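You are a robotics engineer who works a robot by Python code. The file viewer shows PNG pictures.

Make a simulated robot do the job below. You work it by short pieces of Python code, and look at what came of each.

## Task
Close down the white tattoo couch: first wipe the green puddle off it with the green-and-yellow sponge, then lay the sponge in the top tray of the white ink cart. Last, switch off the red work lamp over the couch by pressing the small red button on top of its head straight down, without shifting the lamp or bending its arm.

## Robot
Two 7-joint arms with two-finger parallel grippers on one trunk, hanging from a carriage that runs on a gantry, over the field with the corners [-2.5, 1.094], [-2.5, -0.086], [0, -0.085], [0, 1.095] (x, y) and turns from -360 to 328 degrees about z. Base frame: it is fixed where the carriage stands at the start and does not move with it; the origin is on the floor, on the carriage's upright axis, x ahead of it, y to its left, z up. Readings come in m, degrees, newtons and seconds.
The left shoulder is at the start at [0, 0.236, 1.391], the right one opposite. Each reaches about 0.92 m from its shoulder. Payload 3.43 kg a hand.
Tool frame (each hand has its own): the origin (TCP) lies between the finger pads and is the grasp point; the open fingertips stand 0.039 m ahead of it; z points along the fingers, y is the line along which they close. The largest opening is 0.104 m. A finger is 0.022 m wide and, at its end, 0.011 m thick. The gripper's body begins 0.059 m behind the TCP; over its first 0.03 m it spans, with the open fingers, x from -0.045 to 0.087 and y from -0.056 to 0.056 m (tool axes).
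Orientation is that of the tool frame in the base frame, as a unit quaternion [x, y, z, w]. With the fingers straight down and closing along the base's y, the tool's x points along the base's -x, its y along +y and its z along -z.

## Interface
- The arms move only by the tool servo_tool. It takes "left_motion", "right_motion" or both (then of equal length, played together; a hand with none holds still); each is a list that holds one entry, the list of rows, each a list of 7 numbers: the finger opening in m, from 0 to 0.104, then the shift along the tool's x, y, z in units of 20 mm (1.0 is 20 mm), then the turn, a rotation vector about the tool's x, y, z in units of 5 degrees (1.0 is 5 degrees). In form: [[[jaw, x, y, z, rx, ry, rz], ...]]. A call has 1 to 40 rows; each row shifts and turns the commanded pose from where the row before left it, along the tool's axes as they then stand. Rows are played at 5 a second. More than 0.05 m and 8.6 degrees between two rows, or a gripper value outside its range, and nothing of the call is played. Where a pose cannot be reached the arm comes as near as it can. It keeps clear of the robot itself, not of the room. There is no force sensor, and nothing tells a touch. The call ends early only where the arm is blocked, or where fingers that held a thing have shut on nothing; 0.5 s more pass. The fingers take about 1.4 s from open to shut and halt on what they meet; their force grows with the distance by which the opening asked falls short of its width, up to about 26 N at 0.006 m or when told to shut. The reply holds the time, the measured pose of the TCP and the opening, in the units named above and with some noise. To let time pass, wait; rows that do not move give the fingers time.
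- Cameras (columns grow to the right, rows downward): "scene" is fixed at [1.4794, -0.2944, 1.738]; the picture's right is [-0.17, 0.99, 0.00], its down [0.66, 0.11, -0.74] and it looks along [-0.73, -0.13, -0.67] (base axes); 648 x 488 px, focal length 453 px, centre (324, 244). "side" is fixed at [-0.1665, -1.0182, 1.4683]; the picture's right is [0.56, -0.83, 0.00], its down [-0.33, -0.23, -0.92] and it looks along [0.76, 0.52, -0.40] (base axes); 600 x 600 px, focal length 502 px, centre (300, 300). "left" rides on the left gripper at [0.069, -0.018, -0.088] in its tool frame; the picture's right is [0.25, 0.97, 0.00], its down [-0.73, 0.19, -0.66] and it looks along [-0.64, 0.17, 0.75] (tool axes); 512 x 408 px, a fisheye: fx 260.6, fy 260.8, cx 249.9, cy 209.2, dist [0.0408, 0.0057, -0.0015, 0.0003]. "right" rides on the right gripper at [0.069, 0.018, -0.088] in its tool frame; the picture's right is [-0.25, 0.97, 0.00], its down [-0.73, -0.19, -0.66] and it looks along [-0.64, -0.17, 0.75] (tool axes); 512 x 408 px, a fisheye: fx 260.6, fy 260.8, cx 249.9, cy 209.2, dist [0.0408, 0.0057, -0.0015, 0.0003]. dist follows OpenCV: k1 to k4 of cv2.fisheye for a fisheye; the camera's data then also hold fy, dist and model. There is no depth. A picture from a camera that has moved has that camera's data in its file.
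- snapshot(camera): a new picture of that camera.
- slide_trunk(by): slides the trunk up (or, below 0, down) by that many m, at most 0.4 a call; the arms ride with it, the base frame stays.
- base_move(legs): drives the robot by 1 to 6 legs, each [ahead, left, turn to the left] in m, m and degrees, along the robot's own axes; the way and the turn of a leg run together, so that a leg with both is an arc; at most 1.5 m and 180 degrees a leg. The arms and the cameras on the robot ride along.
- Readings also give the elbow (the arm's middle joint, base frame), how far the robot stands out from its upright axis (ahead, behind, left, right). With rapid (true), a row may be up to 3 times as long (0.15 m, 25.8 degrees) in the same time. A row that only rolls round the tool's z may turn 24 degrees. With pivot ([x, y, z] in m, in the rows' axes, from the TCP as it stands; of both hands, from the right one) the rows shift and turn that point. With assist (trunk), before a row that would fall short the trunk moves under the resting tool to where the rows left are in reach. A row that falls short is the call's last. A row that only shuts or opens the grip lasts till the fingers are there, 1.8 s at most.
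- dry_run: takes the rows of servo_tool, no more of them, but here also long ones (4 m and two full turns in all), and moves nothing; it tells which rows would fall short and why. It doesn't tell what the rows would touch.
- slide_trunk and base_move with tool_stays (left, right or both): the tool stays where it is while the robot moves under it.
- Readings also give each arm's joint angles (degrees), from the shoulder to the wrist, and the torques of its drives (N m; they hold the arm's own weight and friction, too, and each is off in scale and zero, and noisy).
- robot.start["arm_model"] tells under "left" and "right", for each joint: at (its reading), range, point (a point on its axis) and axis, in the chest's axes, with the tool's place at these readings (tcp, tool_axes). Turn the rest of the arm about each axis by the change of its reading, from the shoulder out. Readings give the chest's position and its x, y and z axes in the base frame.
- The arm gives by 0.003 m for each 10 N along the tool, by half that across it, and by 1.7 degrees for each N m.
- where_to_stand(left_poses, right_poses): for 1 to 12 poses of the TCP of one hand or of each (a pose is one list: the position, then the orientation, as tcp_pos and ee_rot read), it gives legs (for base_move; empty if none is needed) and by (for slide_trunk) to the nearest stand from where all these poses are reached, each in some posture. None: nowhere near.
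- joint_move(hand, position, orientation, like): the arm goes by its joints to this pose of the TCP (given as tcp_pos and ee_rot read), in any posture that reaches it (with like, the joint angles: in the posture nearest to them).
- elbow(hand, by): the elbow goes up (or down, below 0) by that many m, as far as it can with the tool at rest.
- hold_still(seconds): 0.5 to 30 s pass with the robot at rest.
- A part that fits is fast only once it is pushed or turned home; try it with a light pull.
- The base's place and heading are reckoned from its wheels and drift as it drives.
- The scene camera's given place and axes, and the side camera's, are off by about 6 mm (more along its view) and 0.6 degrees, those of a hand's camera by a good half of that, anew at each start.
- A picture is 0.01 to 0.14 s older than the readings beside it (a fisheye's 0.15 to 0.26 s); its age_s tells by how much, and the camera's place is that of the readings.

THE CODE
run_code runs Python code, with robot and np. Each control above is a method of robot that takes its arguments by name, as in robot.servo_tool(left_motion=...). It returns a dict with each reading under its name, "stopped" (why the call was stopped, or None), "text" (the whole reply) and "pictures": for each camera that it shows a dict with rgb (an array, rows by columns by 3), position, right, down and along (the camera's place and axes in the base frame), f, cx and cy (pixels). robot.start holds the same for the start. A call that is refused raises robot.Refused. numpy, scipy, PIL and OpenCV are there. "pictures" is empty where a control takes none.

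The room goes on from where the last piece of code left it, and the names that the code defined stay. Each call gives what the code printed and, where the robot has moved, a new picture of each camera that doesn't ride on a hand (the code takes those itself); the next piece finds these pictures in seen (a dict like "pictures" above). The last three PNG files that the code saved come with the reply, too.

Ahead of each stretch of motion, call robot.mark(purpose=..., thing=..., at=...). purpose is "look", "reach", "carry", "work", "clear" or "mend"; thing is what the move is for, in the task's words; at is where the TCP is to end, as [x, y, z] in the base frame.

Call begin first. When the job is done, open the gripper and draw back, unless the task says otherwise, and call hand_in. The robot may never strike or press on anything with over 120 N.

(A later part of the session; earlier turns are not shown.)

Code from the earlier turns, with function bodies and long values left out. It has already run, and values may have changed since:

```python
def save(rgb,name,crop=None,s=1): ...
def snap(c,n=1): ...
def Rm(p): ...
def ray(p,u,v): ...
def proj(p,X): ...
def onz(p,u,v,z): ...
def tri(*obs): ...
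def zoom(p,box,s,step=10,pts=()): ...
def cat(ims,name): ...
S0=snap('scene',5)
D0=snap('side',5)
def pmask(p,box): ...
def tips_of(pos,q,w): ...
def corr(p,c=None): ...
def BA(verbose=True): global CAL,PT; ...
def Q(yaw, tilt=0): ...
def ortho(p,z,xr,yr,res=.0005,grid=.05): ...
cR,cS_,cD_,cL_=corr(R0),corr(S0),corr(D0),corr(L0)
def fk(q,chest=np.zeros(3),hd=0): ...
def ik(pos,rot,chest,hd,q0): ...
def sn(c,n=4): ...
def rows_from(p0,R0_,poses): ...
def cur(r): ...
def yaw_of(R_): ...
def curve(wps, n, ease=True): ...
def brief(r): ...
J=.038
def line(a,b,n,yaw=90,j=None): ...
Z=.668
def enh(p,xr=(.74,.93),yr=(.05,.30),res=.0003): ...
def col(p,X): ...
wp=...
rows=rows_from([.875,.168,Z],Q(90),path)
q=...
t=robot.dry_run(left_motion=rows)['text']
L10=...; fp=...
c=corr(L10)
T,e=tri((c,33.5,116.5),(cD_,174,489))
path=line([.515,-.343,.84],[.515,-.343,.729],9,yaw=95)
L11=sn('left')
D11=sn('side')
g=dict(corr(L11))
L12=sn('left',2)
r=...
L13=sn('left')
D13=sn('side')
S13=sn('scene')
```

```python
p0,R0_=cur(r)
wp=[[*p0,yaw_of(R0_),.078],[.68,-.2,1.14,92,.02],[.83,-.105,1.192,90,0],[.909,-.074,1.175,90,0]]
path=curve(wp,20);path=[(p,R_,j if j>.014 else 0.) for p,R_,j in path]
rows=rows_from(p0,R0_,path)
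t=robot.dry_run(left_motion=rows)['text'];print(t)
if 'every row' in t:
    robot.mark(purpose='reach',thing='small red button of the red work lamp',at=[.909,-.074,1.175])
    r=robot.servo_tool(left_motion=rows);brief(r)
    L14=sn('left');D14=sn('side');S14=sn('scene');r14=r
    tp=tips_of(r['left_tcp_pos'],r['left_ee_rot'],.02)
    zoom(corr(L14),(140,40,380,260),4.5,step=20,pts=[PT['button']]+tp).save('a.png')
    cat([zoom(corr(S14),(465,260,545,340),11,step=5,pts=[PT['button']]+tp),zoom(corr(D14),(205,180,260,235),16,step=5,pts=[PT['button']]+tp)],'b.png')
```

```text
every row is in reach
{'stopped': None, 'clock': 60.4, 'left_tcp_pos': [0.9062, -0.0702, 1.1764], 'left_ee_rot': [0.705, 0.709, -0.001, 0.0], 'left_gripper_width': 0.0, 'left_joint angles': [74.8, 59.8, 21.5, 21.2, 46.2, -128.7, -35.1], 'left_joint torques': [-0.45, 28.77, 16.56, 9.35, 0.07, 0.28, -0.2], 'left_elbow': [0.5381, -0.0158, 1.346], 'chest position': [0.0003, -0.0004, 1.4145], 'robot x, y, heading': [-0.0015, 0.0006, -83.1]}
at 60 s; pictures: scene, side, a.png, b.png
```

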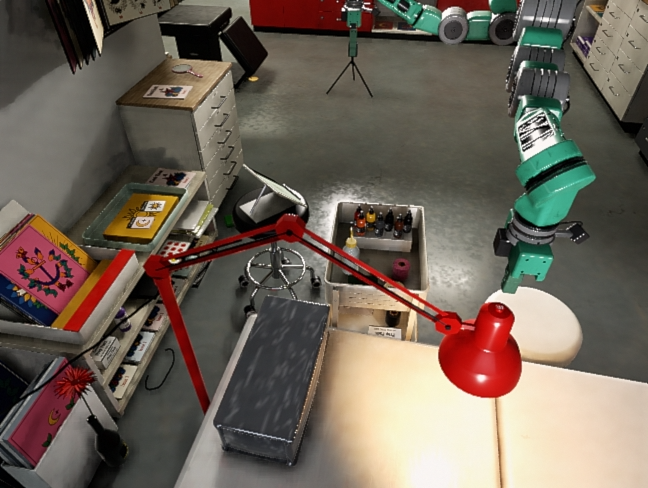

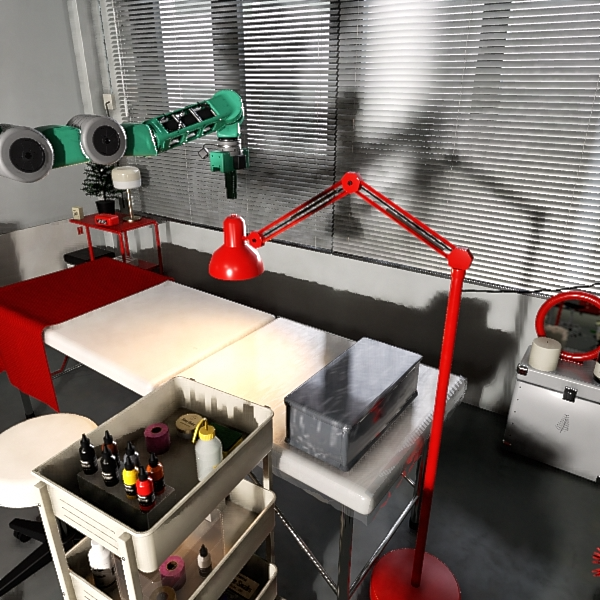

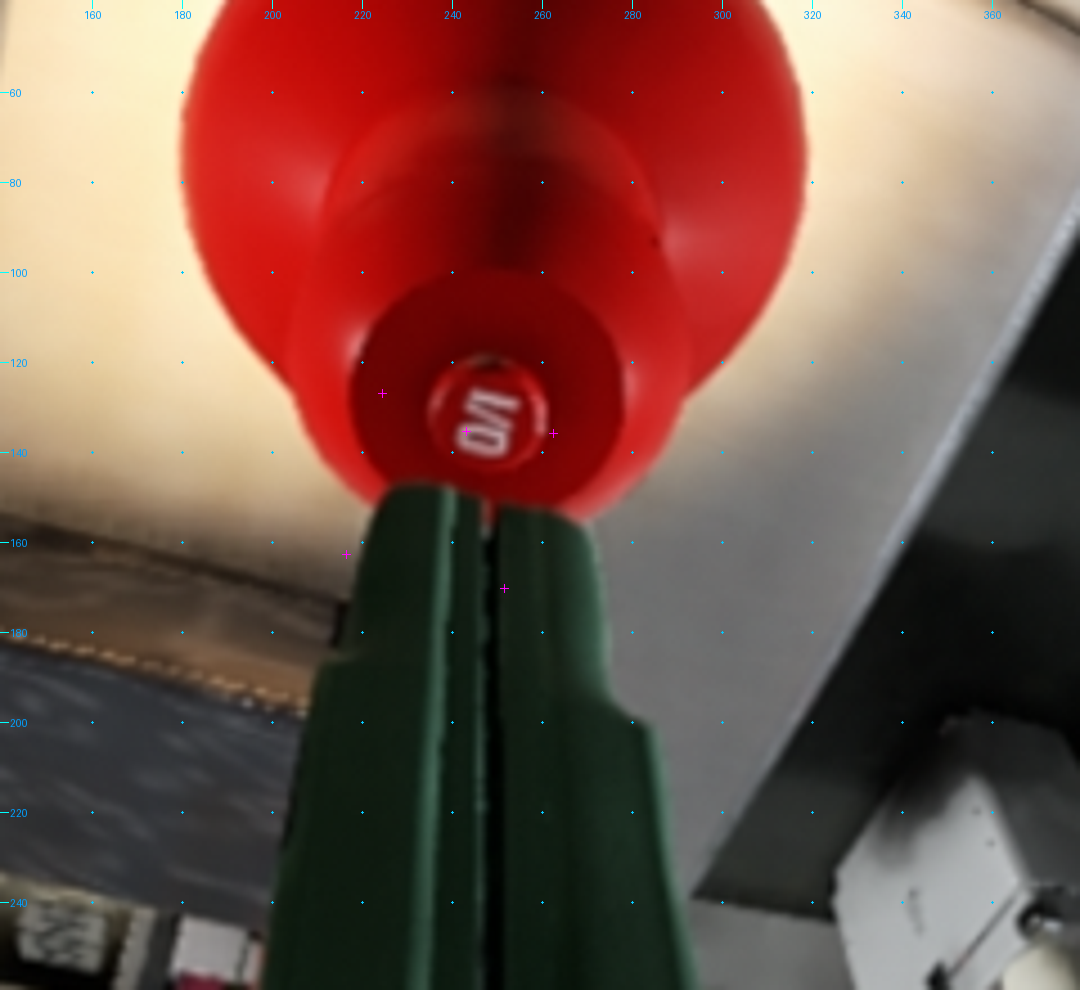

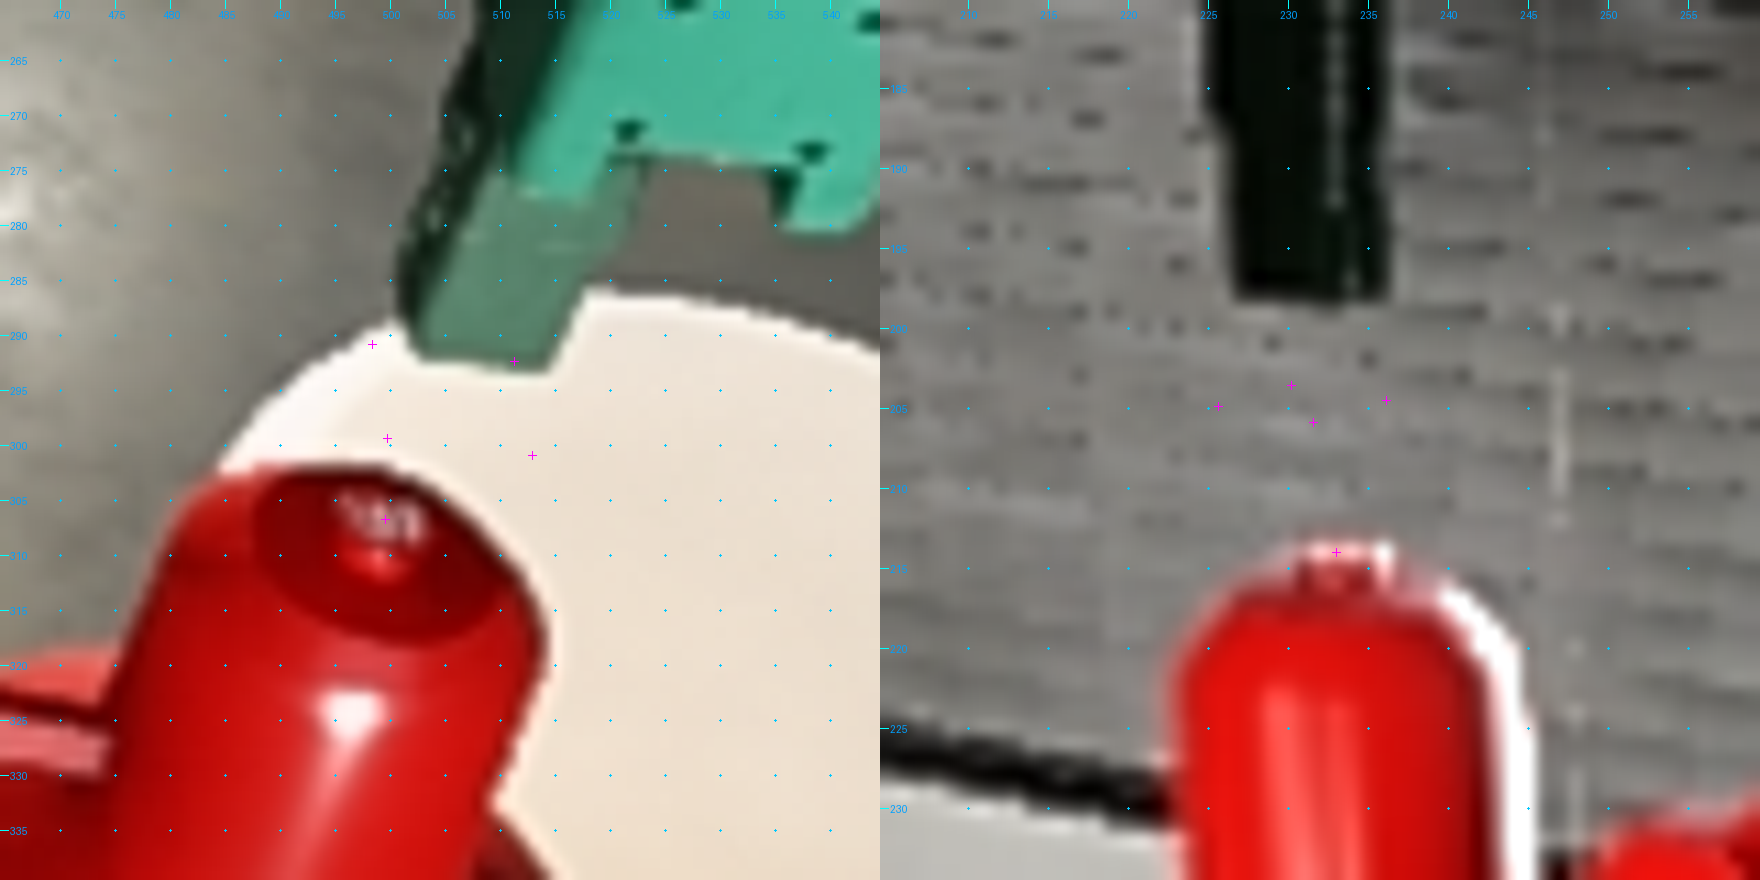

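```python
tip,e=tri((corr(S14),507.6,289.0),(corr(D14),231.3,197.7));print(tip,e)
print('button by hand cam',tri((corr(L14),247.8,133),(corr(S14),499.5,306.8),(corr(D14),233,214)),onz(corr(L14),247.8,133,1.1104))
d=PT['button']-tip;print('tip to button',d)
p0,R0_=cur(r)
tgt=p0+d+[0,0,.004]
path=curve([[*p0,90,0],[tgt[0],tgt[1],tgt[2]+.015,90,0],[*tgt,90,0]],7)
rows=rows_from(p0,Q(90),path)
t=robot.dry_run(left_motion=[rows[0]+[[0,0,0,.6,0,0,0]]])['text'];print(t)
if 'every row' in t:
    robot.mark(purpose='reach',thing='small red button of the red work lamp',at=tgt.tolist())
    r=robot.servo_tool(left_motion=rows);brief(r)
    def look_btn():
        global Lb,Db,Sb
        Lb=sn('left');Db=sn('side',6);Sb=sn('scene',6)
        cat([zoom(corr(Sb),(465,270,535,340),9,step=5),zoom(corr(Db),(213,195,255,235),16,step=5),zoom(corr(Lb),(180,80,320,240),4,step=20)],'b.png')
        print('couch brightness',Sb['rgb'][430:480,400:470].mean((0,1)).round())
    look_btn()
```

```text
[ 0.908  -0.0718  1.1571] [[0.2, -0.1], [0.1, 0.1]]
button by hand cam (array([ 0.9102, -0.073 ,  1.1102]), [[-2.2, 1.3], [0.7, 0.7], [0.1, -0.0]]) [ 0.91128722 -0.0716534   1.1104    ]
tip to button [ 0.00096561 -0.00222985 -0.04673584]
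every row is in reach
{'stopped': None, 'clock': 62.3, 'left_tcp_pos': [0.9106, -0.074, 1.1324], 'left_ee_rot': [0.705, 0.709, -0.001, -0.001], 'left_gripper_width': 0.0, 'left_joint angles': [74.6, 59.3, 16.7, 22.3, 42.0, -121.8, -39.1], 'left_joint torques': [-0.44, 28.6, 16.6, 9.29, 0.23, 0.09, -0.17], 'left_elbow': [0.5343, -0.0178, 1.3275], 'chest position': [0.0004, -0.0003, 1.4145], 'robot x, y, heading': [-0.0015, 0.0006, -83.1]}
couch brightness [249. 245. 228.]
at 62 s; pictures: scene, side, b.png
```

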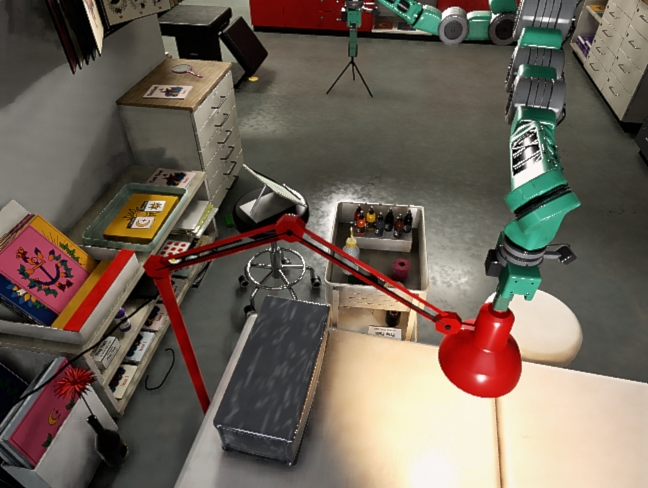

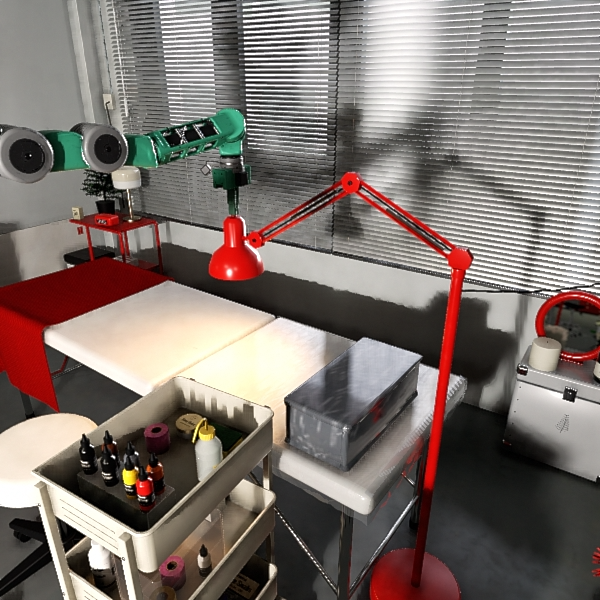

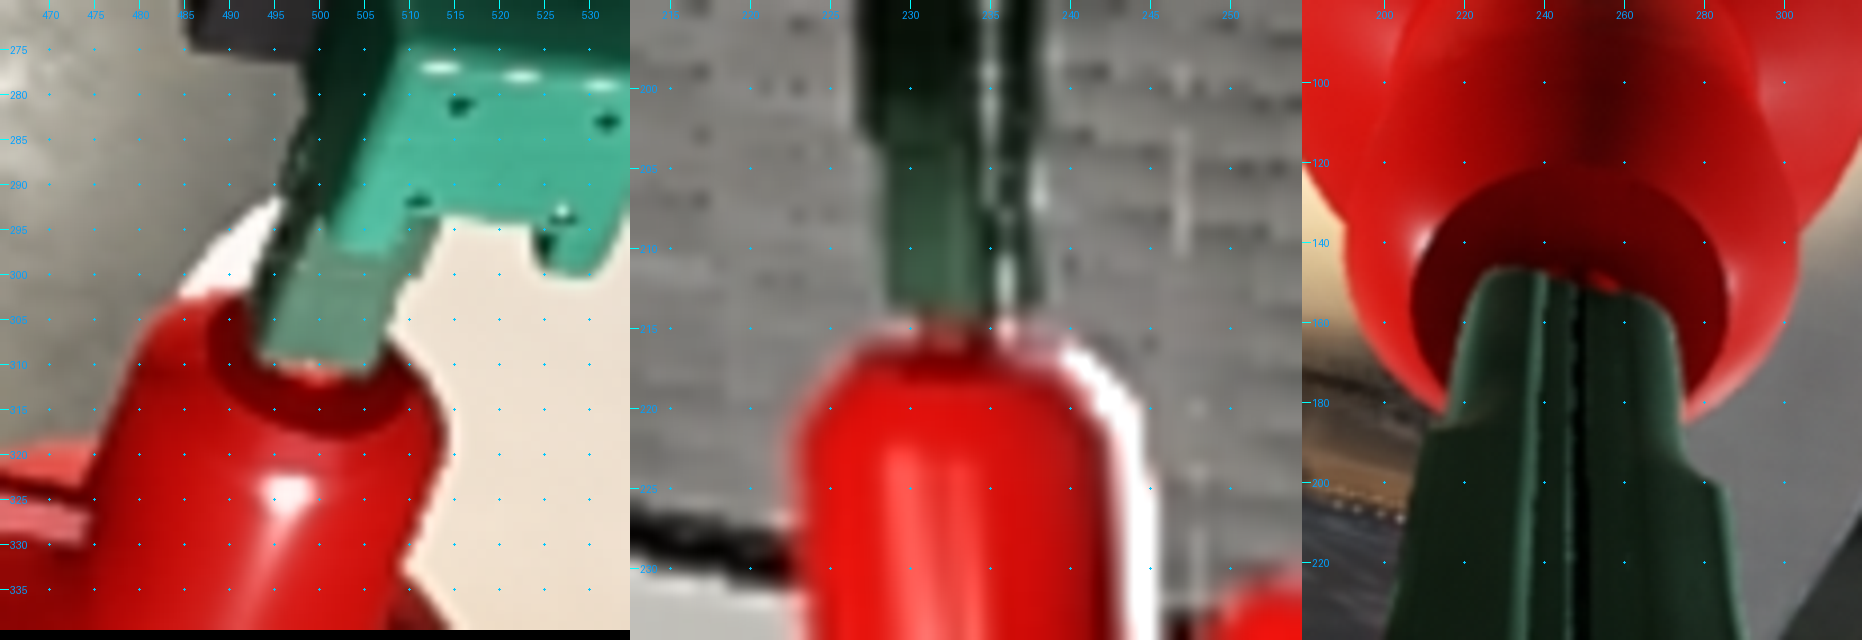

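```python
def lamp_edge(p):
    a=p['rgb'][388:410,478:500].astype(float);red=1-a[...,1]/(a[...,0]+1)
    w=np.clip((red-red[-4:].mean())/(red[:3].mean()-red[-4:].mean()),0,1);return 388+w.sum(0).mean()
e0=lamp_edge(Sb);print(e0,lamp_edge(S0))
robot.mark(purpose='work',thing='small red button of the red work lamp',at=[.910,-.074,1.126])
r=robot.servo_tool(left_motion=[[[0,0,0,.0016/.02,0,0,0]]*3]);brief(r)
look_btn();print(lamp_edge(Sb)-e0)
```

```text
397.94639229477093 397.93997497207073
{'stopped': None, 'clock': 63.3, 'left_tcp_pos': [0.9091, -0.0737, 1.1287], 'left_ee_rot': [0.705, 0.709, 0.0, 0.001], 'left_gripper_width': 0.0, 'left_joint angles': [74.6, 59.0, 16.5, 22.5, 41.7, -121.3, -39.5], 'left_joint torques': [-0.61, 26.85, 14.76, 8.2, 0.23, -0.05, -0.14], 'left_elbow': [0.5335, -0.0157, 1.3291], 'chest position': [0.0007, -0.0003, 1.4146], 'robot x, y, heading': [-0.0015, 0.0006, -83.1]}
couch brightness [128. 120. 116.]
0.644714615504256
at 63 s; pictures: scene, side, b.png
```

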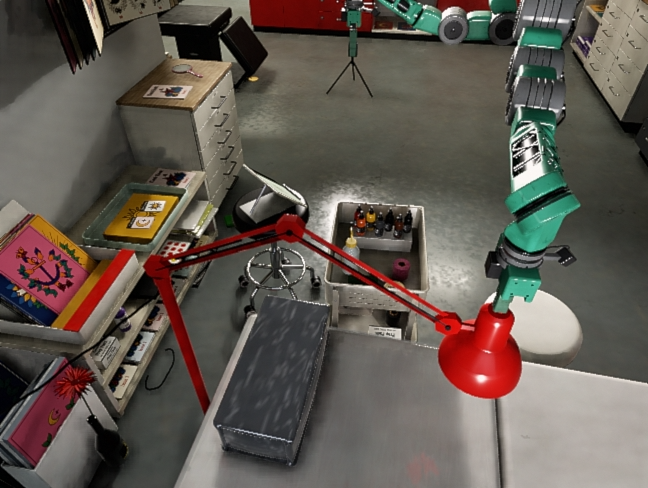

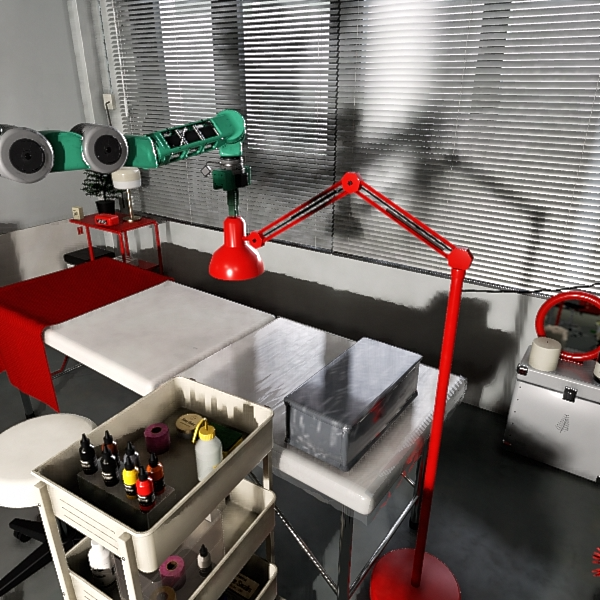

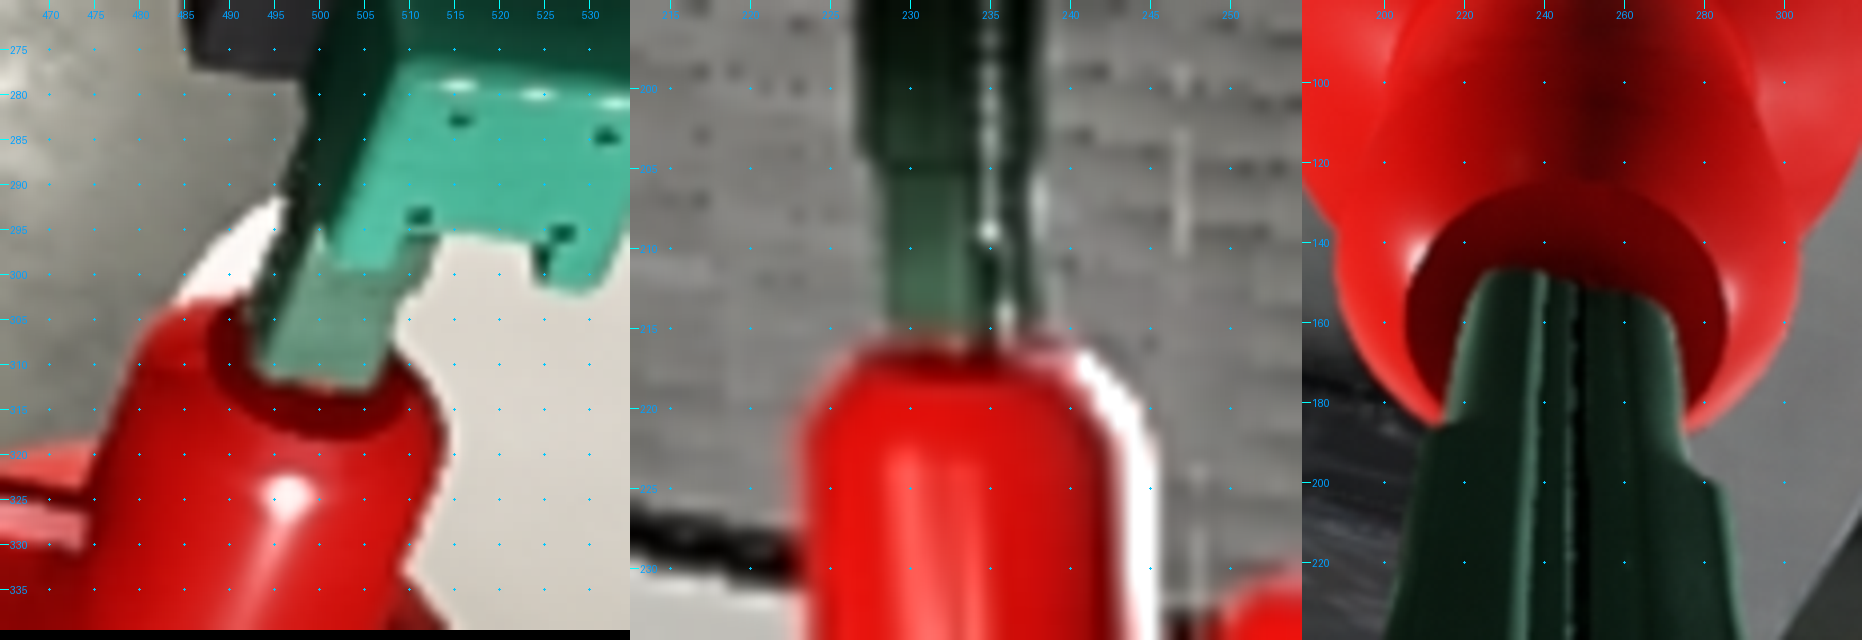

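```python
p0,R0_=cur(r)
wp=[[*p0,90,0],[p0[0],p0[1],p0[2]+.03,90,0],[.86,-.068,1.195,90,.0],[.69,-.04,1.2,90,.104]]
path=curve(wp,15);path=[(p,R_,j if j>.014 else 0.) for p,R_,j in path]
rows=rows_from(p0,Q(90),path)
t=robot.dry_run(left_motion=rows)['text'];print(t)
if 'every row' in t:
    robot.mark(purpose='clear',thing='red work lamp',at=[.69,-.04,1.2])
    r=robot.servo_tool(left_motion=rows);brief(r)
    Sf=sn('scene',8);Df=sn('side',8)
    print(lamp_edge(Sf)-e0,Sf['rgb'][430:480,400:470].mean((0,1)).round())
    cat([zoom(S0,(425,290,600,460),5,step=20),zoom(Sf,(425,290,600,460),5,step=20)],'a.png')
    cat([zoom(D0,(60,160,400,520),2.6,step=40),zoom(Df,(60,160,400,520),2.6,step=40)],'b.png')
```

```text
left hand would fall short: row 14, 15 (row 14: joint 3, 6 at its end (1 is at the shoulder); short by 0.007 m and 0.0 degrees; the last pose is in reach with the trunk moved by 0.05 m; with assist the robot looks for a place from which the rows are in reach)
at 63 s; pictures: scene, side
```

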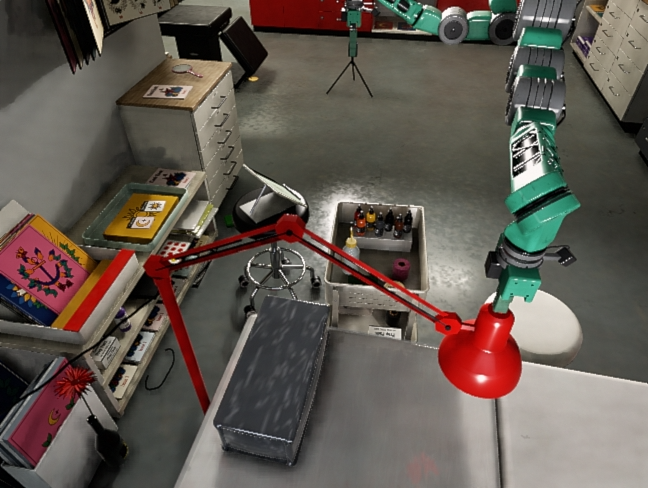

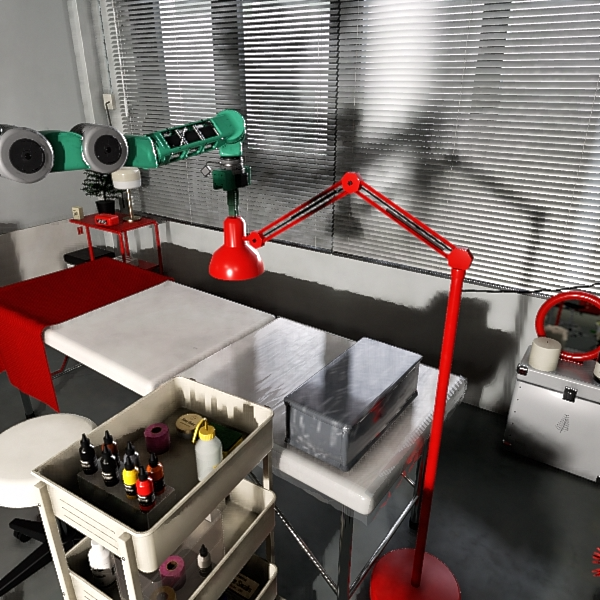

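```python
wp=[[*p0,90,0],[p0[0],p0[1],p0[2]+.028,90,0],[.86,-.068,1.18,90,.0],[.70,-.04,1.155,90,.104]]
path=curve(wp,15);path=[(p,R_,j if j>.014 else 0.) for p,R_,j in path]
rows=rows_from(p0,Q(90),path)
t=robot.dry_run(left_motion=rows)['text'];print(t)
if 'every row' in t:
    robot.mark(purpose='clear',thing='red work lamp',at=[.70,-.04,1.155])
    r=robot.servo_tool(left_motion=rows);brief(r)
    Sf=sn('scene',8);Df=sn('side',8)
    print(lamp_edge(Sf)-e0,Sf['rgb'][430:480,400:470].mean((0,1)).round())
    cat([zoom(S0,(425,290,600,460),5,step=20),zoom(Sf,(425,290,600,460),5,step=20)],'a.png')
    cat([zoom(D0,(60,160,400,520),2.6,step=40),zoom(Df,(60,160,400,520),2.6,step=40)],'b.png')
```

```text
every row is in reach
{'stopped': None, 'clock': 66.6, 'left_tcp_pos': [0.7002, -0.0424, 1.1536], 'left_ee_rot': [0.705, 0.709, 0.0, 0.002], 'left_gripper_width': 0.1039, 'left_joint angles': [74.6, -18.4, 88.0, 45.2, 64.4, -153.0, -16.8], 'left_joint torques': [-0.55, 16.24, 16.07, 8.37, 0.23, 0.12, -0.13], 'left_elbow': [0.3458, 0.0093, 1.2436], 'chest position': [-0.0006, 0.0002, 1.419], 'robot x, y, heading': [-0.0015, 0.0006, -83.1]}
0.39705830019704536 [129. 120. 116.]
at 67 s; pictures: scene, side, a.png, b.png
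```

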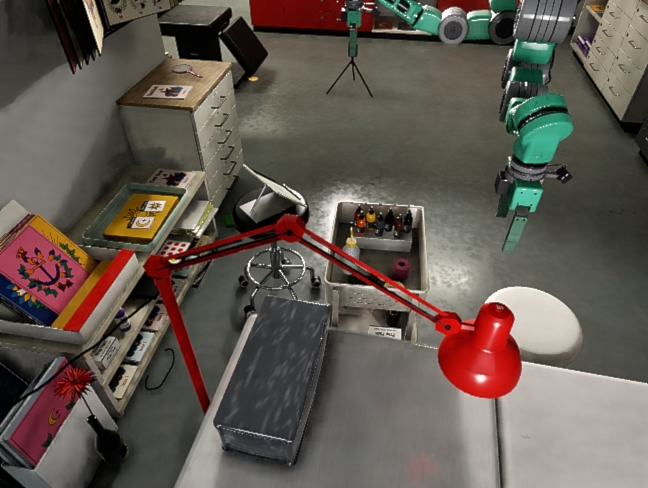

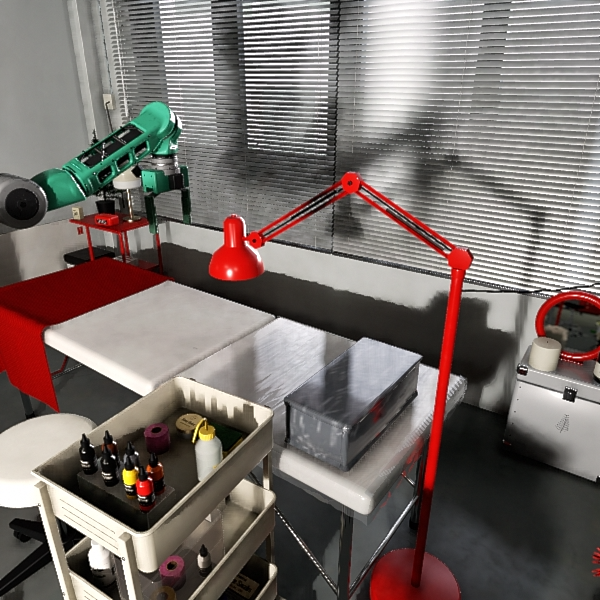

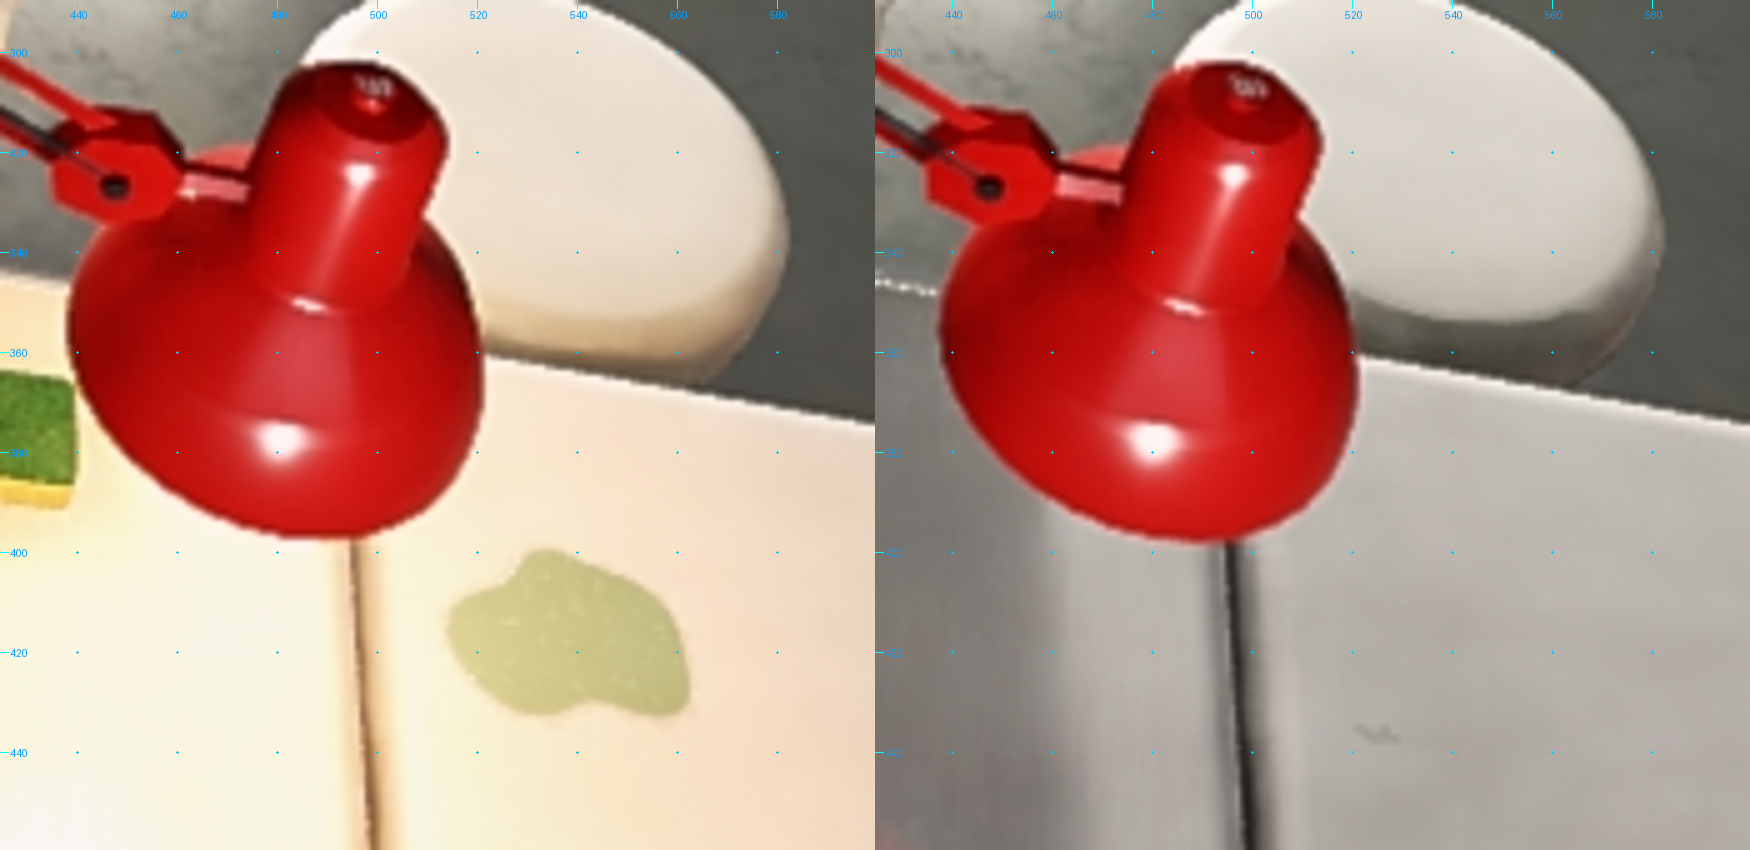

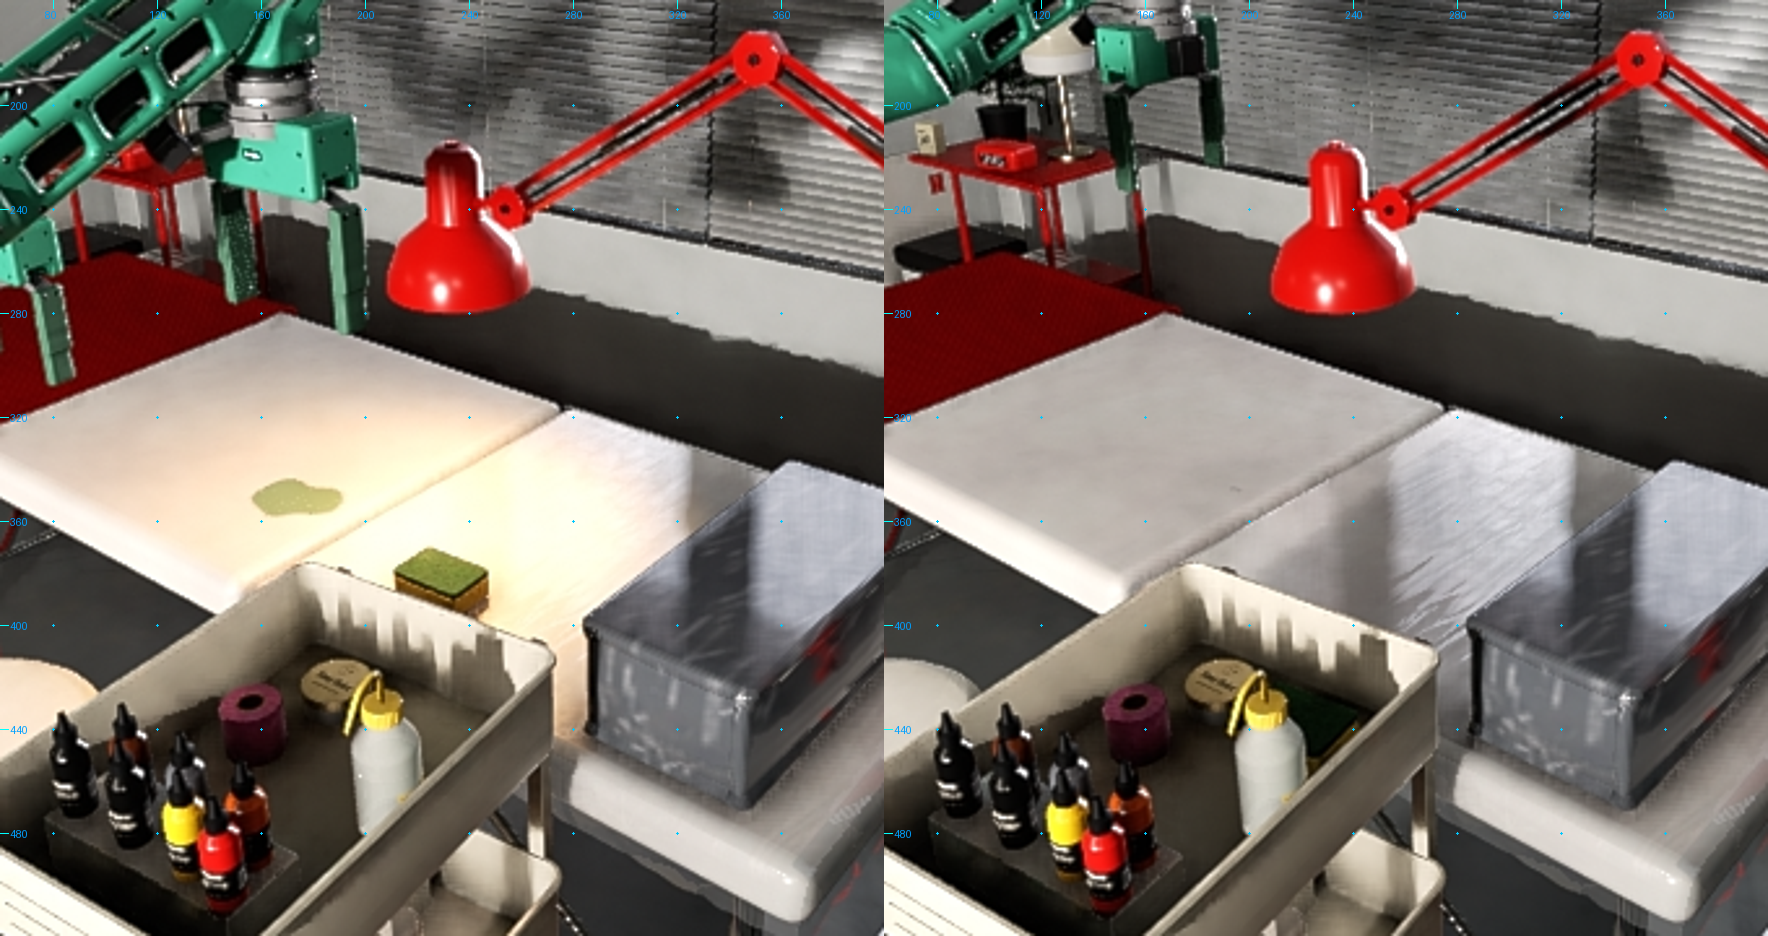

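Request:
hand_in()

```text
Handed in.
```

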